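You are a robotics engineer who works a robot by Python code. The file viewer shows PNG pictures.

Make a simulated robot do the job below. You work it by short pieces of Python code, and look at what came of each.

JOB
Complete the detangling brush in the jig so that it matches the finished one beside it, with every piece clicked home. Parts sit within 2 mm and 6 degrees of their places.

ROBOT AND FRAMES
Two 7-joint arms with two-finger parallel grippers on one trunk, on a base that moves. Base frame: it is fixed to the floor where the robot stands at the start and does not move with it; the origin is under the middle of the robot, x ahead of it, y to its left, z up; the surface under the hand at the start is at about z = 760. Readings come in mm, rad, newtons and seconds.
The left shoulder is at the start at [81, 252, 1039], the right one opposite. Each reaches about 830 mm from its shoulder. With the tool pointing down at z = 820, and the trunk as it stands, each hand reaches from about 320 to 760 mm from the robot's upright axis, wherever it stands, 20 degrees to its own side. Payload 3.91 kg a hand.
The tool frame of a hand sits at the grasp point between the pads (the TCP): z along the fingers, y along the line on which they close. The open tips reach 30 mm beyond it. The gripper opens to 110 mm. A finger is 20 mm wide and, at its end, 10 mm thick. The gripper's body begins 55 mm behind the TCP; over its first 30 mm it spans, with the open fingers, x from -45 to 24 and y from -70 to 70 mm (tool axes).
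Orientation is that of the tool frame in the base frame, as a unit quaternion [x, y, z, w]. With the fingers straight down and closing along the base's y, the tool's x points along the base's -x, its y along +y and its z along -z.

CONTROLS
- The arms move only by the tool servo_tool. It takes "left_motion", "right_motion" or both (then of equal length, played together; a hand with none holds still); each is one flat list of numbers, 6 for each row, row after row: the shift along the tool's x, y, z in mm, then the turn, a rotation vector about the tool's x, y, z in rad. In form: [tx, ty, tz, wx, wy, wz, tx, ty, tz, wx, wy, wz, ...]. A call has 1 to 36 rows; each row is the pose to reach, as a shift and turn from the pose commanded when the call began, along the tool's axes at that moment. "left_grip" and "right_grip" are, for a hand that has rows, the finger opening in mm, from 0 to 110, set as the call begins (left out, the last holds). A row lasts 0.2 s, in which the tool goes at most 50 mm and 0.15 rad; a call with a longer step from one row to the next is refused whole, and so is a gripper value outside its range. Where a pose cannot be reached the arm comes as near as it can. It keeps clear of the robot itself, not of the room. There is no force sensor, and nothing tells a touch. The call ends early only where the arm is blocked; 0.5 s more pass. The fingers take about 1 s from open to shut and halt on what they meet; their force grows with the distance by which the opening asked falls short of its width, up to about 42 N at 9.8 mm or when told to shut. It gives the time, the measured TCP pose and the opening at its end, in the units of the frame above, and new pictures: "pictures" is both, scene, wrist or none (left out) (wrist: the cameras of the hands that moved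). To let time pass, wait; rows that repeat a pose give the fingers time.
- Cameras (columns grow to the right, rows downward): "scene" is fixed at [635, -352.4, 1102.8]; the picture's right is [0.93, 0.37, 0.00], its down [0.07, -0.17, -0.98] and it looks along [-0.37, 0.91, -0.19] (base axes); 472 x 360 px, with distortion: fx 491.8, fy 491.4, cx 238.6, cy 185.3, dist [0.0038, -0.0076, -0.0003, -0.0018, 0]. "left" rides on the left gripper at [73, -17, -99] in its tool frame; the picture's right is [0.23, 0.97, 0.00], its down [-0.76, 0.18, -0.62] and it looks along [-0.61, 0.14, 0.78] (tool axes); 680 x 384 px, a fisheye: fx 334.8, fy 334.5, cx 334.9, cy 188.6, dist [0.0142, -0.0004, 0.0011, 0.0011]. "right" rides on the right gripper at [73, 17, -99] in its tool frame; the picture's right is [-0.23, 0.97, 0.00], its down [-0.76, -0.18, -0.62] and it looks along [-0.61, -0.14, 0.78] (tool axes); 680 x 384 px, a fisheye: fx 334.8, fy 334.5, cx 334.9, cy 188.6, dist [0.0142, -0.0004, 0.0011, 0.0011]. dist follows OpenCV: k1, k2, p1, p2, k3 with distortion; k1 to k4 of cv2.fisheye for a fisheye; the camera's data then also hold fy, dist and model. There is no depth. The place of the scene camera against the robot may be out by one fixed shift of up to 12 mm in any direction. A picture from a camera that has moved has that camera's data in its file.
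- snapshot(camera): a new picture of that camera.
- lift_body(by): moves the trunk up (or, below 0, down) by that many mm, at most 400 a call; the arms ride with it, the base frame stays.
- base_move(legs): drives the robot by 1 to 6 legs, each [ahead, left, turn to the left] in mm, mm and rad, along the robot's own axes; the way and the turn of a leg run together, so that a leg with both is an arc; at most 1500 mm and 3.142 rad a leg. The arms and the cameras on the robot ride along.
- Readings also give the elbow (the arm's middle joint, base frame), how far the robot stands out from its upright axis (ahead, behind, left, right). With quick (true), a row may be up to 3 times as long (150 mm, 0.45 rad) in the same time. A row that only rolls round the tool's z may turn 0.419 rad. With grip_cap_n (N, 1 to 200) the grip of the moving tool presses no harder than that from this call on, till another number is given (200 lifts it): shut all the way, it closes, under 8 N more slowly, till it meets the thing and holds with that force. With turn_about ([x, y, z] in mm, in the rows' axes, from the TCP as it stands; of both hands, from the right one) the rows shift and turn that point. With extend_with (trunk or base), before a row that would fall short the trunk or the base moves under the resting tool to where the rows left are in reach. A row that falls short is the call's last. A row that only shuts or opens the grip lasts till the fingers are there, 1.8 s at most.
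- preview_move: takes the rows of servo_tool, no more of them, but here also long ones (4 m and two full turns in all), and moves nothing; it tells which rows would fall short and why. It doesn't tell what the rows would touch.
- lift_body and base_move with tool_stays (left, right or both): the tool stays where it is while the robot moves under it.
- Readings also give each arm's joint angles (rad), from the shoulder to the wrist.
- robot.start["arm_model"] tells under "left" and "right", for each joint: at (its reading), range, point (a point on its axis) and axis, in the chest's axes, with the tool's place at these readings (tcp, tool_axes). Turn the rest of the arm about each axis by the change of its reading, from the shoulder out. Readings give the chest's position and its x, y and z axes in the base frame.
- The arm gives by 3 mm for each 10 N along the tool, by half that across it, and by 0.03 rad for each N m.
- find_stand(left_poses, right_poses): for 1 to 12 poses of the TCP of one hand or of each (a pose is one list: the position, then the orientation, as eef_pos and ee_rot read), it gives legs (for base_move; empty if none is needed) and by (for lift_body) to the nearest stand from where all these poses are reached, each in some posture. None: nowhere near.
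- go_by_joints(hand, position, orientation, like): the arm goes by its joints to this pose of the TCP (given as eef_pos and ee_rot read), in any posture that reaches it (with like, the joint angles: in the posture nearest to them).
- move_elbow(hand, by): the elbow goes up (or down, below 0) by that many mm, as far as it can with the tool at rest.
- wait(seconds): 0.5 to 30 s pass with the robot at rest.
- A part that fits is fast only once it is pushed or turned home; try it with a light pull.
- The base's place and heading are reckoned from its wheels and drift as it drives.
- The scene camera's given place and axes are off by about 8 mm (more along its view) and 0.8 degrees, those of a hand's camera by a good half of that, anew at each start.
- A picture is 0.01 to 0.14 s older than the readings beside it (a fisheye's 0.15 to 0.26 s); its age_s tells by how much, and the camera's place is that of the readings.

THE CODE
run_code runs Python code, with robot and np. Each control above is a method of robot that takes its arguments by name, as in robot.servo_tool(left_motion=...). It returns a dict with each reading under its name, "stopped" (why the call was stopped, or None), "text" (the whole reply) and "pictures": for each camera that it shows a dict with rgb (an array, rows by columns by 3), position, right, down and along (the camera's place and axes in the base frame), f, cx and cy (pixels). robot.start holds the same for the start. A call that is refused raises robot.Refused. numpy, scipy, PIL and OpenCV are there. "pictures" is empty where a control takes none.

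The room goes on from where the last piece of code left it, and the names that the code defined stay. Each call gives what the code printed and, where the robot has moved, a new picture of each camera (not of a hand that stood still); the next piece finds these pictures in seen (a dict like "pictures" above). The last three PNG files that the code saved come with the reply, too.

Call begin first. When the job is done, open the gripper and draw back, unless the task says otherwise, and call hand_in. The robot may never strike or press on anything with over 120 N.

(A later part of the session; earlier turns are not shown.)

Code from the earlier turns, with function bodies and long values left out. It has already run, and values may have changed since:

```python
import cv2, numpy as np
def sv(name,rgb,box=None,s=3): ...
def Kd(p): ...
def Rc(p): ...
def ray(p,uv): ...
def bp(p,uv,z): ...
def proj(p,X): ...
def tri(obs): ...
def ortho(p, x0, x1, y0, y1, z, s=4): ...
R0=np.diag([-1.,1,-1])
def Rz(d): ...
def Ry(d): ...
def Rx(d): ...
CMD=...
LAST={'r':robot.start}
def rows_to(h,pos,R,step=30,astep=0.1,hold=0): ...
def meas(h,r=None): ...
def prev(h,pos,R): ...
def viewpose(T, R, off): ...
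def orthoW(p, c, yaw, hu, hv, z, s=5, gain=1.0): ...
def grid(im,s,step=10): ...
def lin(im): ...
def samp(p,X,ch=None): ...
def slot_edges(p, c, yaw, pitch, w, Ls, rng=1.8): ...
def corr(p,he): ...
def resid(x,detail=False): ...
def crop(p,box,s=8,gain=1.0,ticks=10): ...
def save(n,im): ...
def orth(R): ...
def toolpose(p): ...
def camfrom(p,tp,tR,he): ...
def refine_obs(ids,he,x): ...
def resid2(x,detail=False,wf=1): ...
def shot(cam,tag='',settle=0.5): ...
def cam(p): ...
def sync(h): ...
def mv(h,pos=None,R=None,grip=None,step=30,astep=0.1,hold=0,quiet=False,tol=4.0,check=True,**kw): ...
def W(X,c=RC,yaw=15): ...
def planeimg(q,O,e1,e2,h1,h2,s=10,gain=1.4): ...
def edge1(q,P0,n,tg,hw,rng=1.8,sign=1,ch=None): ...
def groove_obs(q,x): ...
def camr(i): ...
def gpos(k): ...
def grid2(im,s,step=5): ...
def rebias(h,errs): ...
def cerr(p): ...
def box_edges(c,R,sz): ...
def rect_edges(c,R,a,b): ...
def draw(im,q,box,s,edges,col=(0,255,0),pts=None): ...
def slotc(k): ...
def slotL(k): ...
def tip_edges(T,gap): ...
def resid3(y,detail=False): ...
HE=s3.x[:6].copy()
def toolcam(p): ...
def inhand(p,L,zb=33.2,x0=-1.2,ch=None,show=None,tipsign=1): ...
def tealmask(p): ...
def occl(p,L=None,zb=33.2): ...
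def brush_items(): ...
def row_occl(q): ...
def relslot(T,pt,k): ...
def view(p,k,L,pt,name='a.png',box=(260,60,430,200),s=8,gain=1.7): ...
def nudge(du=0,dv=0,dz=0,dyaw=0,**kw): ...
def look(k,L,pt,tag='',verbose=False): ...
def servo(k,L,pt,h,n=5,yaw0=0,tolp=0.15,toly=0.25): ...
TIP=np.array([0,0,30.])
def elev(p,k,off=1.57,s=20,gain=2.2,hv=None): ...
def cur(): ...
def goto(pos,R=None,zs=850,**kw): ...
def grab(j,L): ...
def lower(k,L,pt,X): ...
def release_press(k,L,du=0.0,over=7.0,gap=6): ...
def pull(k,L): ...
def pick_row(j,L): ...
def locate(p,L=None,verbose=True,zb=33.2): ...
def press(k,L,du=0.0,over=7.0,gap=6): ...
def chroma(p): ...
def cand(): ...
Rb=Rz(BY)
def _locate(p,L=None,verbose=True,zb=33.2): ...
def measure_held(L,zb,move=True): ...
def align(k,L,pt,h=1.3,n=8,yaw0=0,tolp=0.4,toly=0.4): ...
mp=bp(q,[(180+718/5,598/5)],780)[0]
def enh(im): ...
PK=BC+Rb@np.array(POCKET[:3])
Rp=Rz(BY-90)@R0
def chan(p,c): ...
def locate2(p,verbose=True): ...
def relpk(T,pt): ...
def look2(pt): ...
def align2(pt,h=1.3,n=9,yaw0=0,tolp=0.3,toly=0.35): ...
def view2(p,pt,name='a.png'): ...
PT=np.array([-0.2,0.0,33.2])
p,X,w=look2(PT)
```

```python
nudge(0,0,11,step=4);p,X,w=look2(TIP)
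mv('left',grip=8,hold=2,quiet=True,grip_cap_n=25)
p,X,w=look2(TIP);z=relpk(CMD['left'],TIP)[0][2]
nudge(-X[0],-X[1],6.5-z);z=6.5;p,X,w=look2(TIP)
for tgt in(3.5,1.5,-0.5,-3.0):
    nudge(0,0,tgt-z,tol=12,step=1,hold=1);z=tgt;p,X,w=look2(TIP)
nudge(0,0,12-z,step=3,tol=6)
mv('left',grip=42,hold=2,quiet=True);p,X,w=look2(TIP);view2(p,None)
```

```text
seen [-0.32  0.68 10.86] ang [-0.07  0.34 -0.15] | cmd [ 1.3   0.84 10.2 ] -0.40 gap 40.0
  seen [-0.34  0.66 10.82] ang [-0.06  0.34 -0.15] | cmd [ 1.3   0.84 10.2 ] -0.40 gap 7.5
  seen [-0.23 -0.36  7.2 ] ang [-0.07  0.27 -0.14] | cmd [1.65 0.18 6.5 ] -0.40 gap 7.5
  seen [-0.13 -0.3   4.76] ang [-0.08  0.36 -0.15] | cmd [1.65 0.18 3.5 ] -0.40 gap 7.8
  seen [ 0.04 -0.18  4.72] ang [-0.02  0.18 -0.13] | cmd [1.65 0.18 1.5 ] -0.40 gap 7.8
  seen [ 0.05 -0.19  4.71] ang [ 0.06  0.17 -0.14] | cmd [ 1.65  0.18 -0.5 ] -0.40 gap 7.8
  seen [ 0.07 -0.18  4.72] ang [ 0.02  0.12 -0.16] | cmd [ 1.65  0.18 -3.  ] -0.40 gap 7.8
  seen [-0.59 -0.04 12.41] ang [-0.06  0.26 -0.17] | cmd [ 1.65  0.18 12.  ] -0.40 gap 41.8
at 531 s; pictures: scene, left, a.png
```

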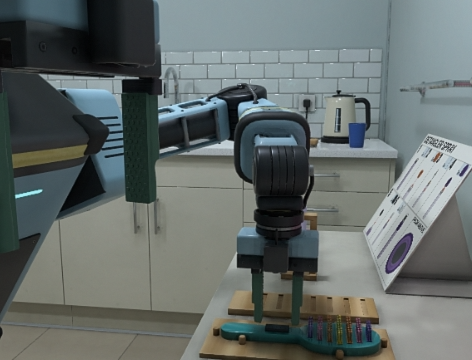

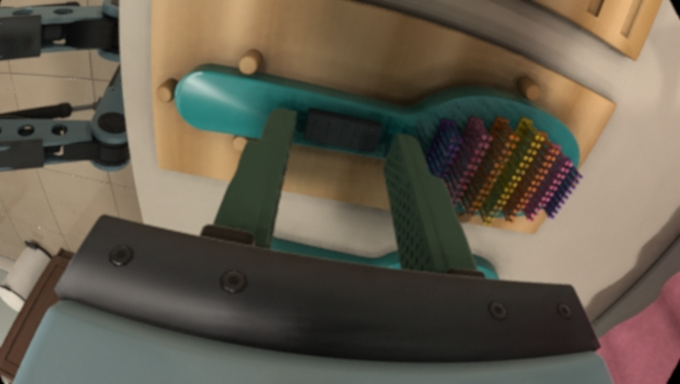

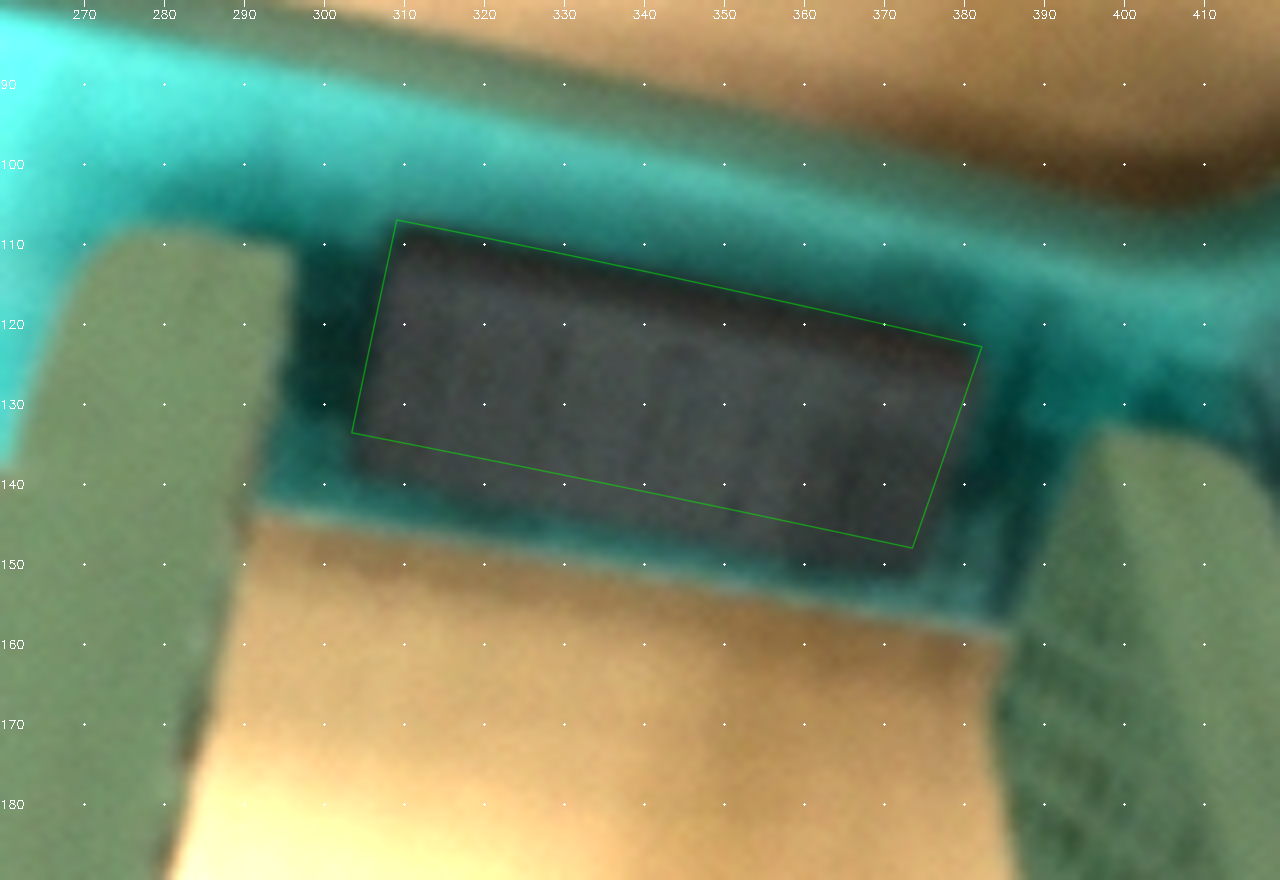

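```python
nudge(-0.5*X[0],-0.5*X[1],0.6-12,step=4,hold=1);p,X,w=look2(TIP)
mv('left',grip=20,hold=6,grip_cap_n=4,quiet=True);p0,X0,w=look2(TIP)
nudge(0,0,3.5,step=1,hold=1);p1,X1,w=look2(TIP);print(meas('left')[0][2]-p0['tp'][2])
nudge(0,0,-3.5,step=1,hold=1);mv('left',grip=42,hold=2,quiet=True);p,X,w=look2(TIP)
box=np.array((130,40,620,250))
save('b.png',np.vstack([crop(p0,box,3,1.6),crop(p1,box,3,1.6)]))
a=p0['rgb'].astype(float).mean(2);b=p1['rgb'].astype(float).mean(2);b*=a.mean()/b.mean()
df=np.clip(128+4*(cv2.GaussianBlur(b-a,(0,0),0.8)),0,255).astype(np.uint8)
save('c.png',cv2.resize(df[:260,120:640],None,fx=3,fy=3,interpolation=cv2.INTER_CUBIC))
nudge(0,0,45,step=12)
```

```text
seen [0.17 0.86 1.16] ang [-0.05  0.3  -0.16] | cmd [1.94 0.2  0.6 ] -0.40 gap 41.8
  seen [0.08 0.97 1.21] ang [-0.04  0.31 -0.07] | cmd [1.94 0.2  0.6 ] -0.40 gap 33.2
  seen [0.36 1.02 1.5 ] ang [-0.    0.07 -0.35] | cmd [1.94 0.2  4.1 ] -0.40 gap 33.3
3.1000000000000227
  seen [0.29 0.76 1.67] ang [-0.06  0.32 -0.2 ] | cmd [1.94 0.2  0.6 ] -0.40 gap 41.4
at 541 s; pictures: scene, left, b.png, c.png
```

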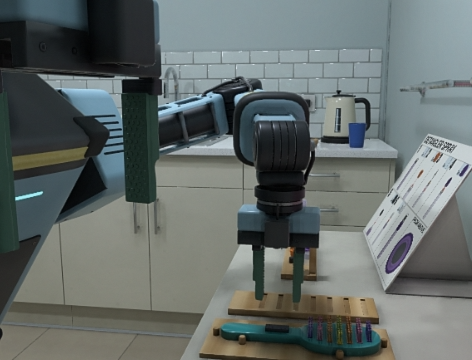

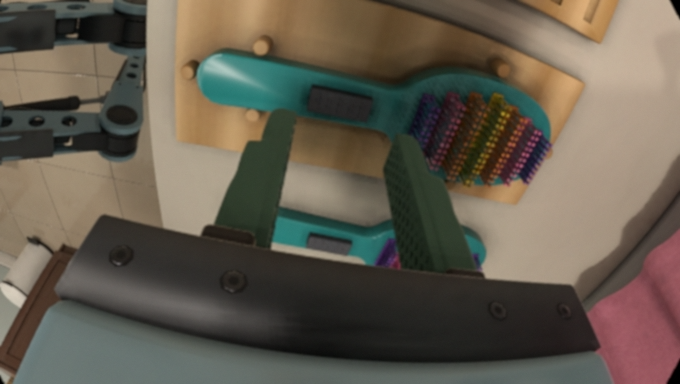

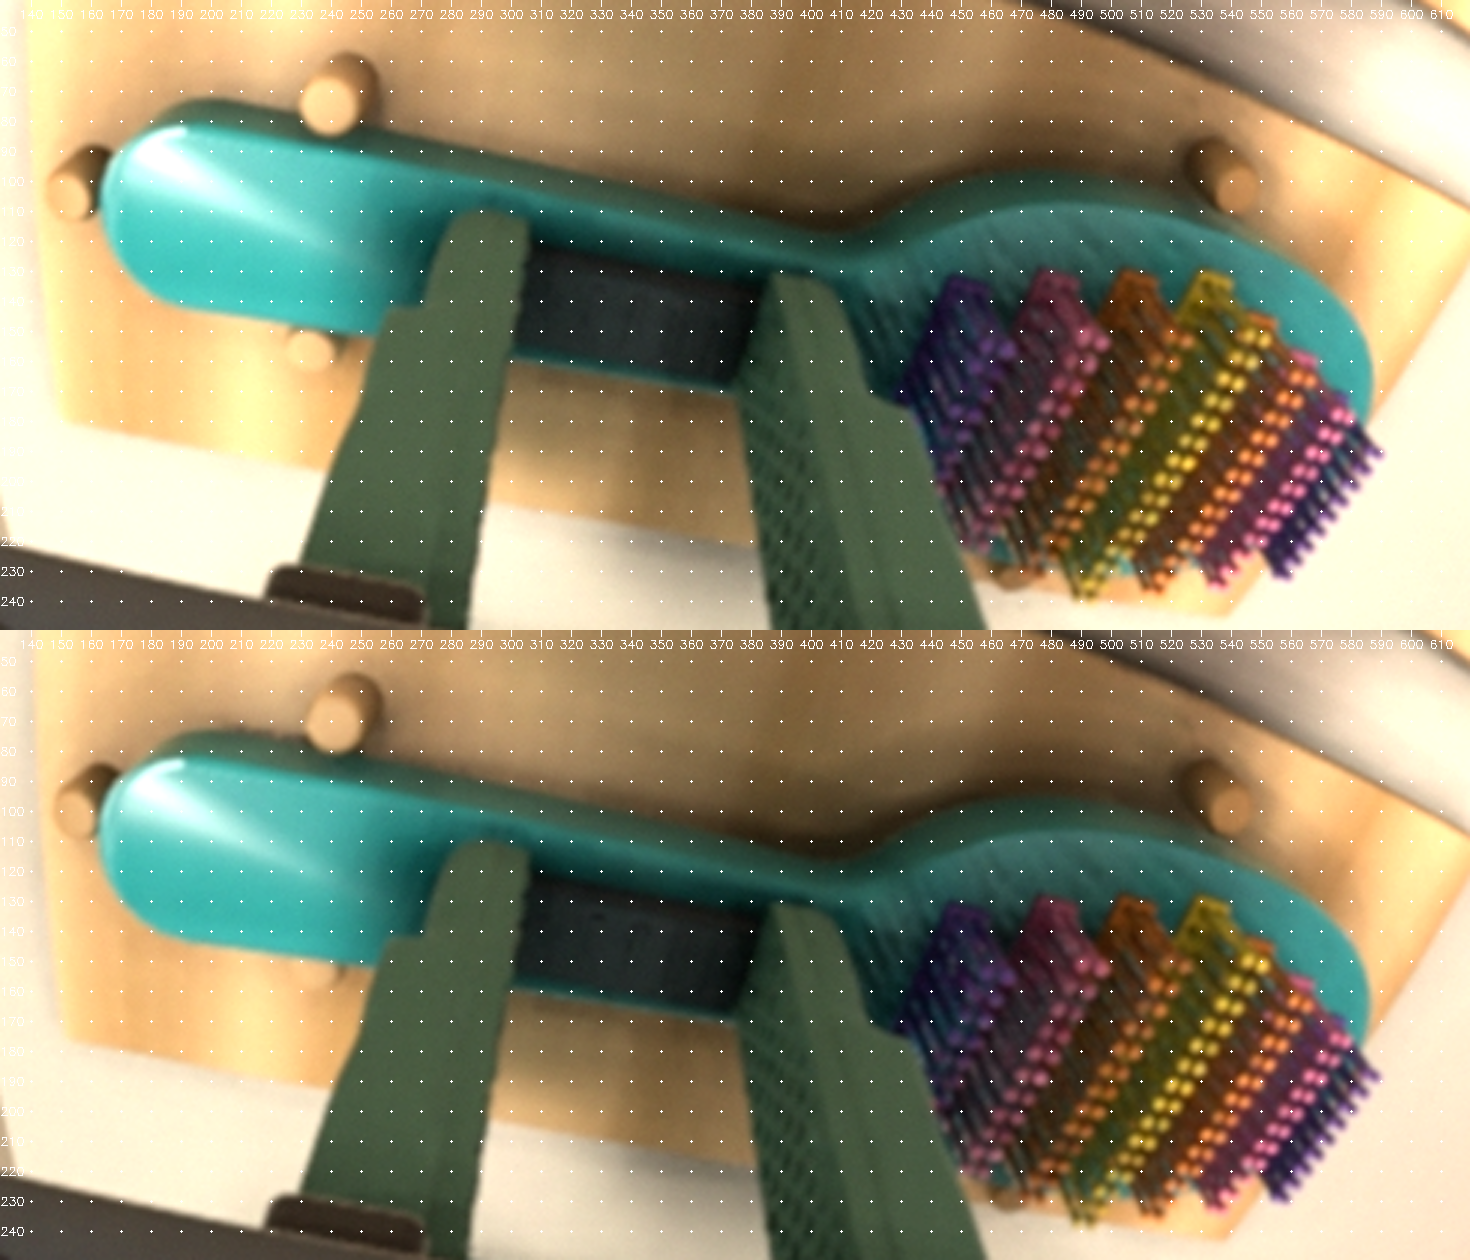

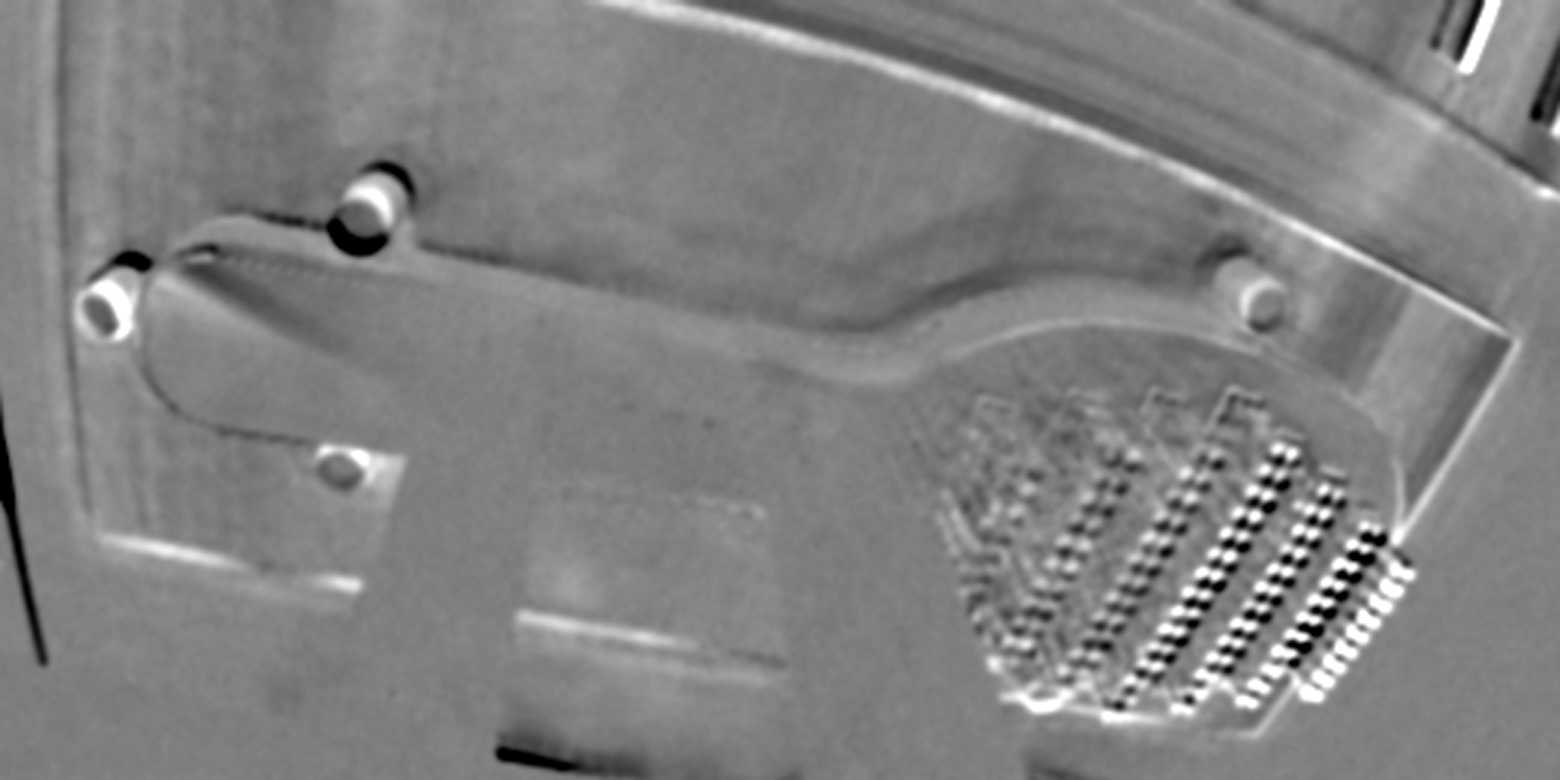

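```python
mv('left',cur()+[0,0,20],grip=110,grip_cap_n=200,quiet=True)
off=Rb@[35,0,0]
# model pad centre (top plane of the model is 8 mm lower: it lies on the table)
MP=np.array([mp[0],mp[1],0])+Rb@[1.8,-2.0,0];MP[2]=PK[2]-8
mv('left',PK+off+[0,0,75]+Rb@[0,-12,0],Rp,quiet=True);pa=shot('left','final A')
mv('left',MP+off+[0,0,90]+Rb@[0,-12,0],Rz(-2.8)@Rp,quiet=True)
mv('left',MP+Rz(-2.8)@off+[0,0,75]+Rb@[0,-12,0],Rz(-2.8)@Rp,quiet=True);pb=shot('left','final B')
box=np.array((130,0,520,190))
save('a.png',np.vstack([crop(pa,box,4,1.5),crop(pb,box,4,1.5)]))
```

```text
at 546 s; pictures: scene, left, a.png
```

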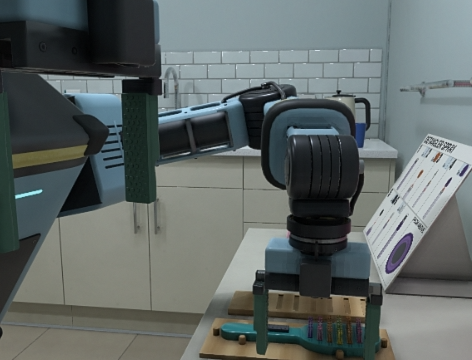

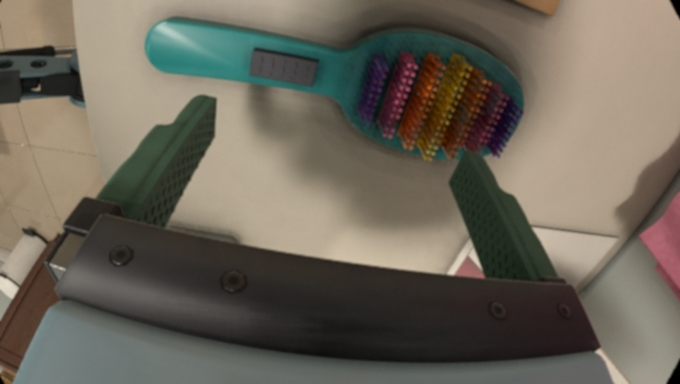

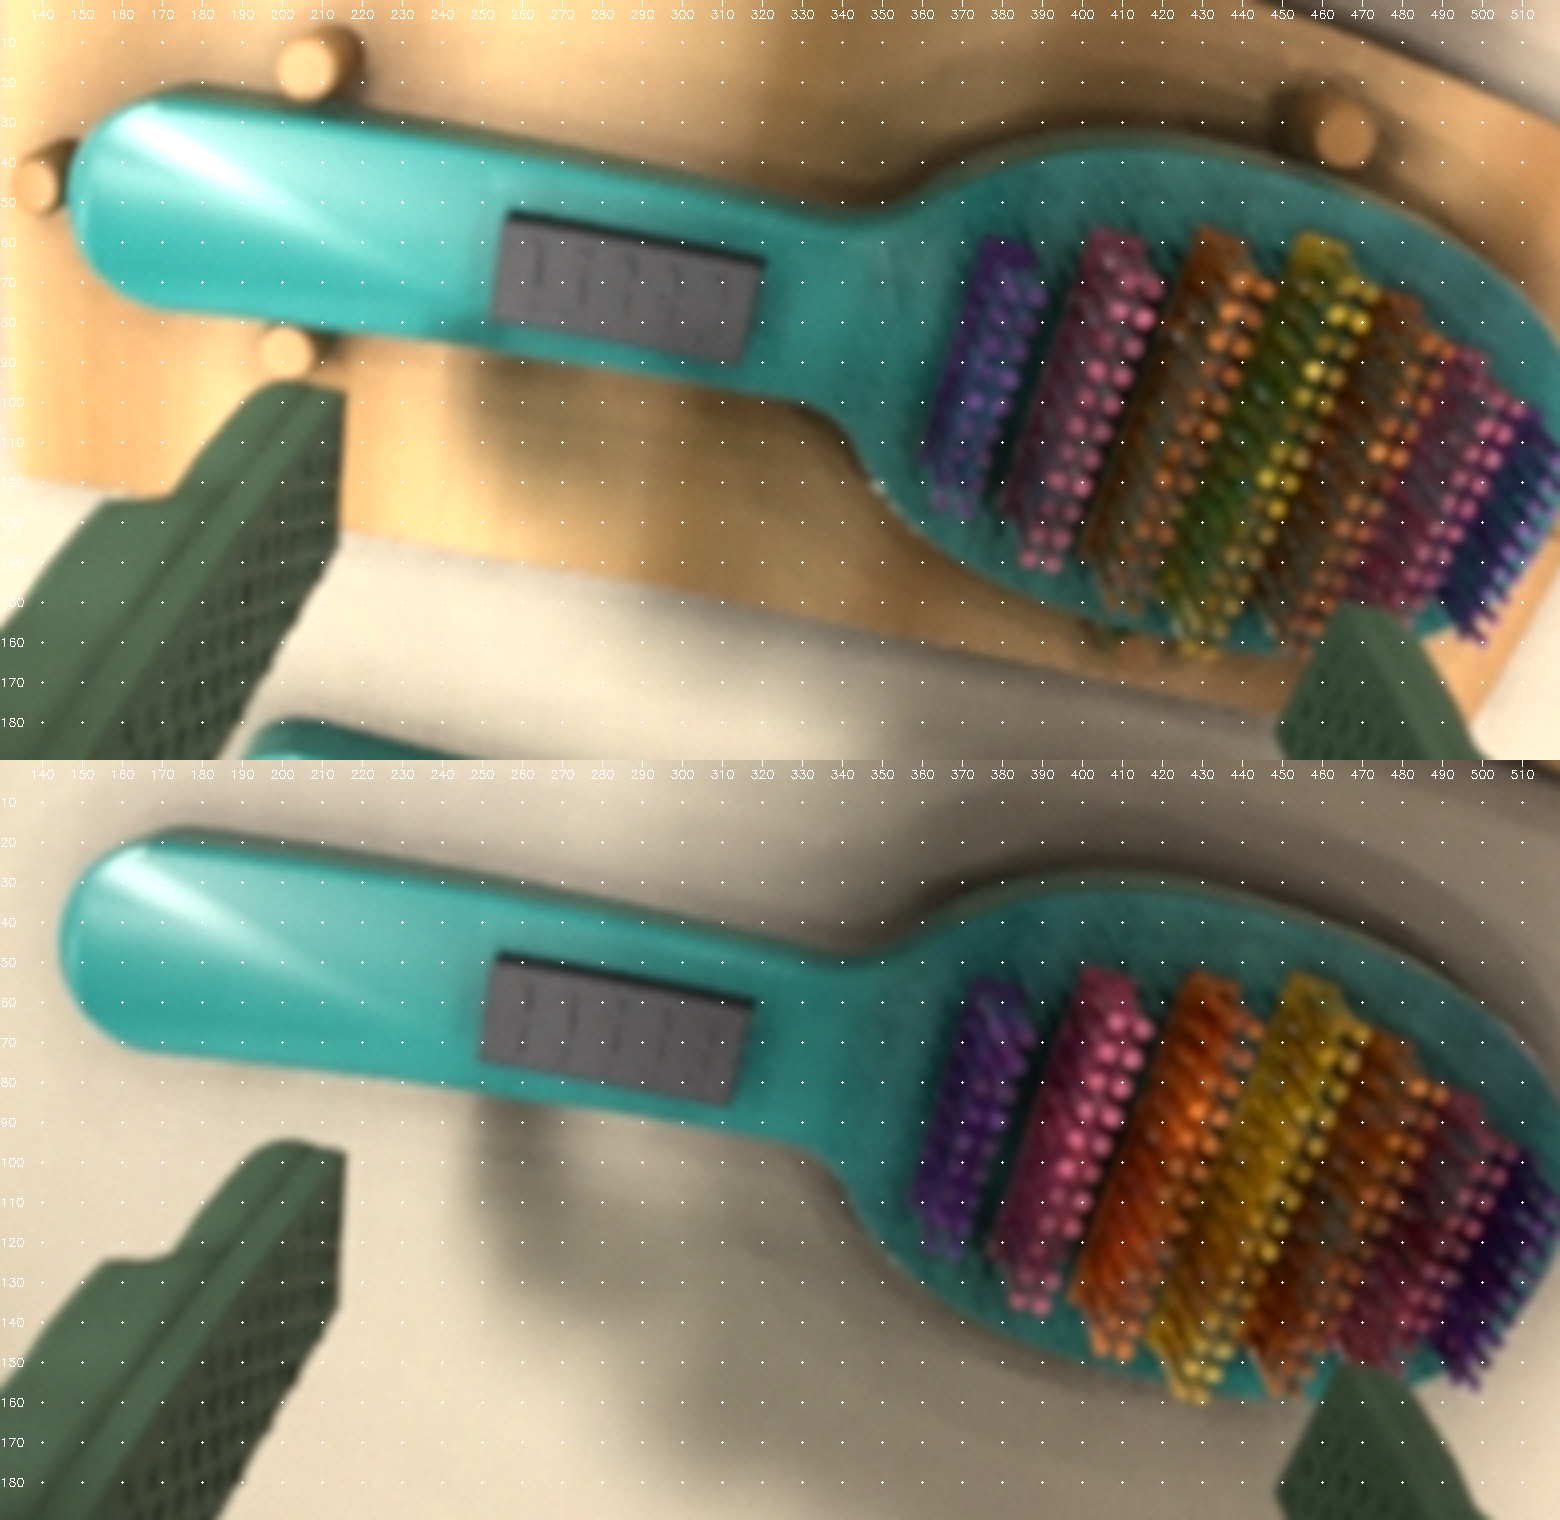

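```python
mv('left',cur()+[0,0,70],quiet=True)
mv('left',[420,300,1000],Rz(-30)@R0,quiet=True)
mv('left',[370,330,1060],Rz(0)@R0)
p=shot('left','overview');s=shot('scene','overview')
q=cam(p)
save('a.png',np.hstack([ortho(q,300,640,80,520,775,2),ortho(corr(robot.start['pictures']['left'],HE),300,640,80,520,775,2)]))
save('b.png',np.hstack([crop(s,(180,180,472,360),3,1.2,0),crop(robot.start['pictures']['scene'],(180,180,472,360),3,1.2,0)]))
print(LAST['r']['text'])
```

```text
left at [ 370.6  330.6 1060.5] err [0.6 0.6 0.5] rot err [ 0.    0.   -0.11] gap 110.0 stopped None
time_s: 552.0
left_eef_pos: [370.9, 330.4, 1060.5]
left_ee_rot: [0.003, 1.0, -0.001, 0.001]
left_finger_gap: 110.0
left_joint angles: [-0.082, 1.958, 1.333, 2.077, 2.155, -1.915, 0.951]
left_elbow: [186.4, 548.2, 1131.3]
right_eef_pos: [448.6, -149.9, 1070.1]
right_ee_rot: [0.003, 1.0, 0.0, -0.001]
right_finger_gap: 109.8
right_joint angles: [2.616, 0.604, -1.377, 1.777, 2.04, -1.906, 1.295]
right_elbow: [344.3, -415.7, 1144.0]
trunk travel left (down, up): [-278.0, 237.0]
robot x, y, heading: [-1.7, 0.1, 0.002]
stands out: [496.0, 319.0, 620.0, 486.0]
chest position: [68.5, 0.3, 1029.1]
chest axes: [[0.821, 0.0, -0.5709], [0.0, 1.0, 0.0], [0.5709, 0.0, 0.821]]
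at 552 s; pictures: scene, left, a.png, b.png
```

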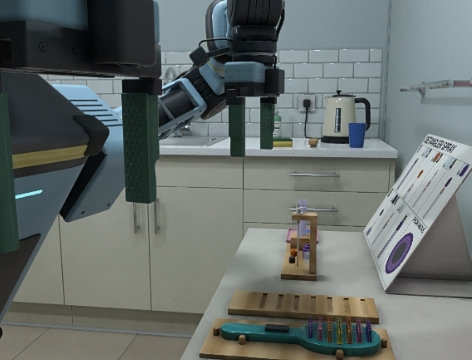

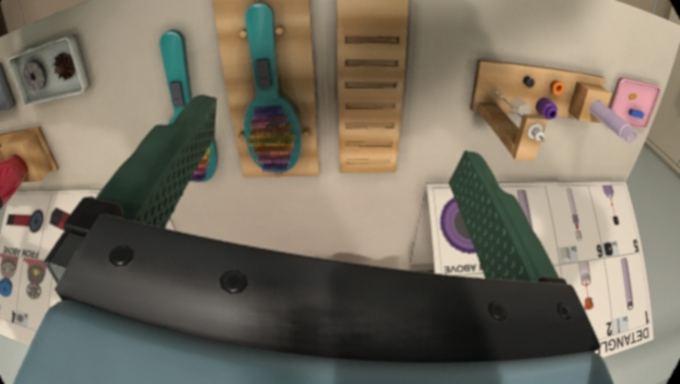

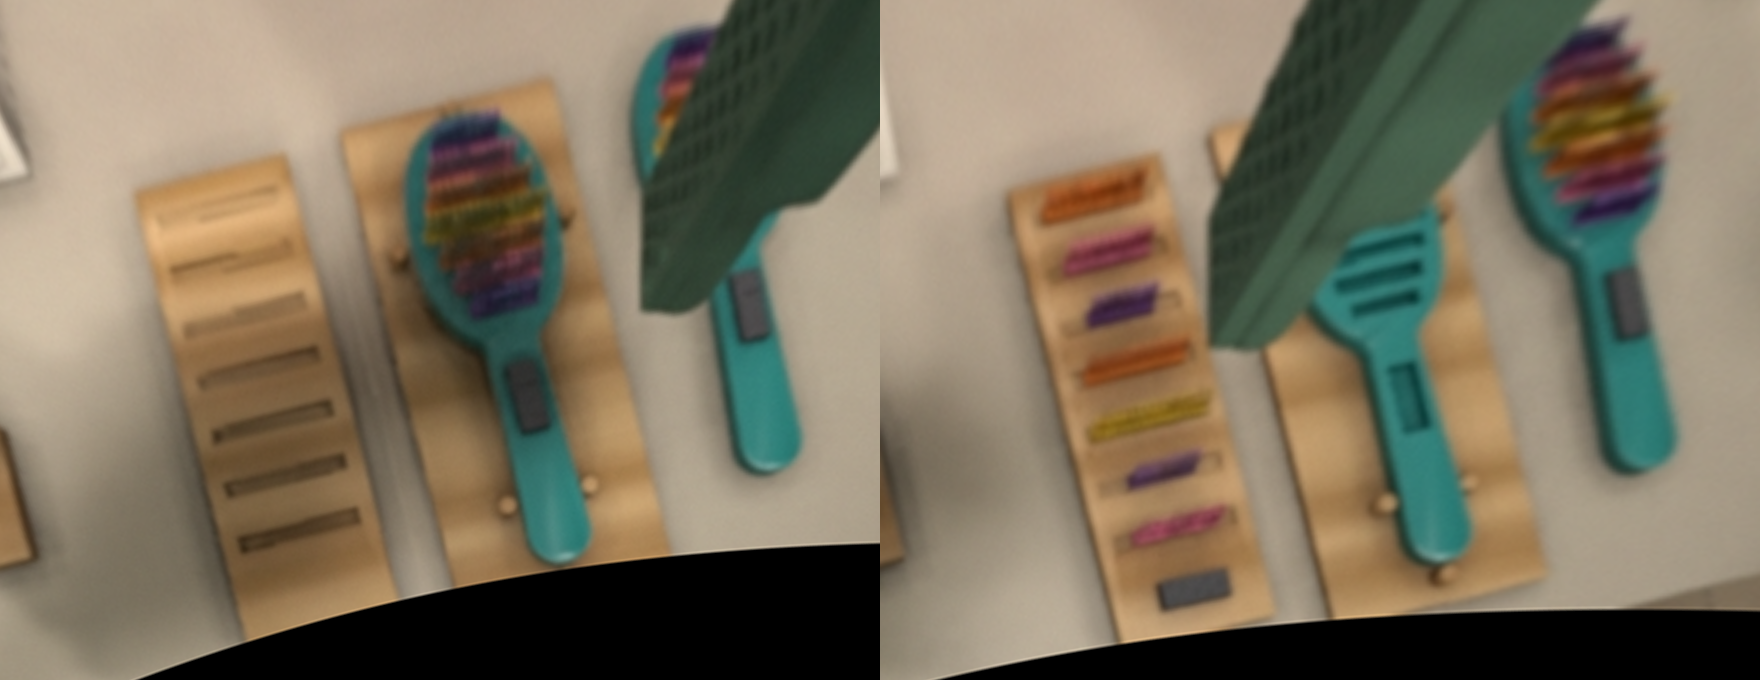

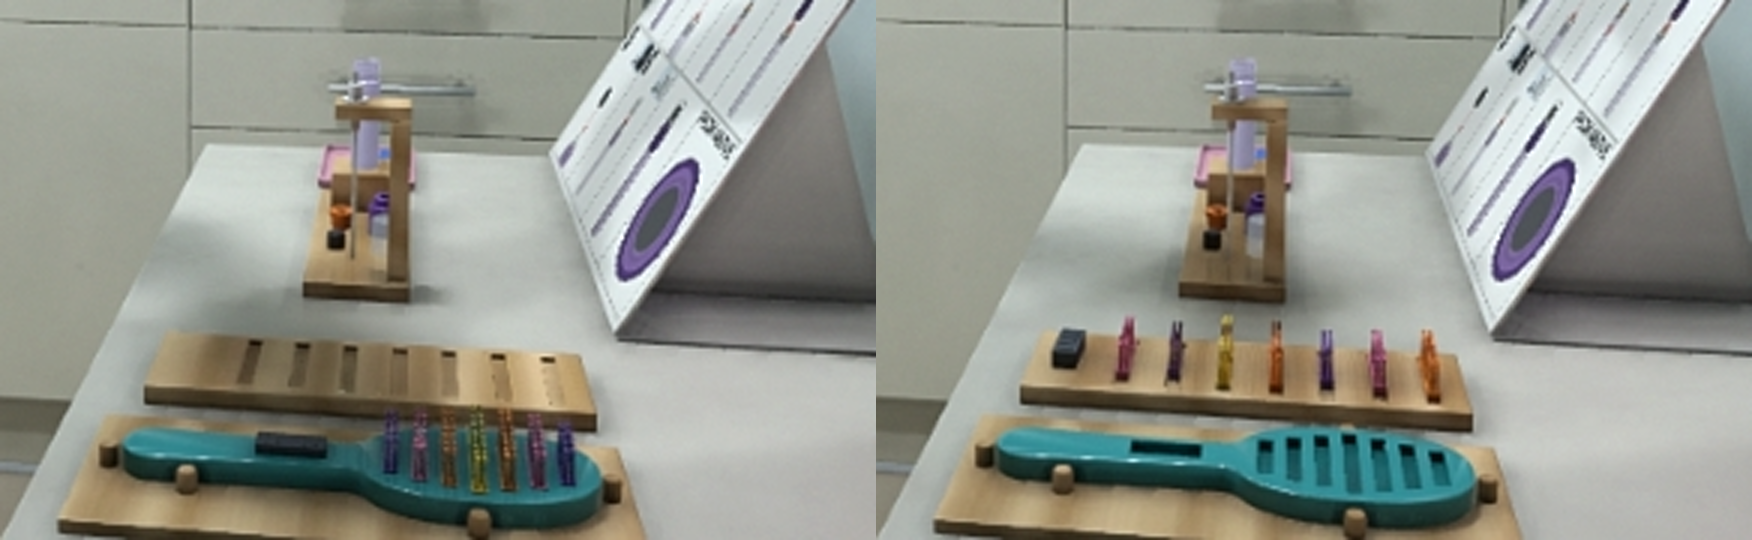

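Request:
hand_in()

```text
Handed in.
```

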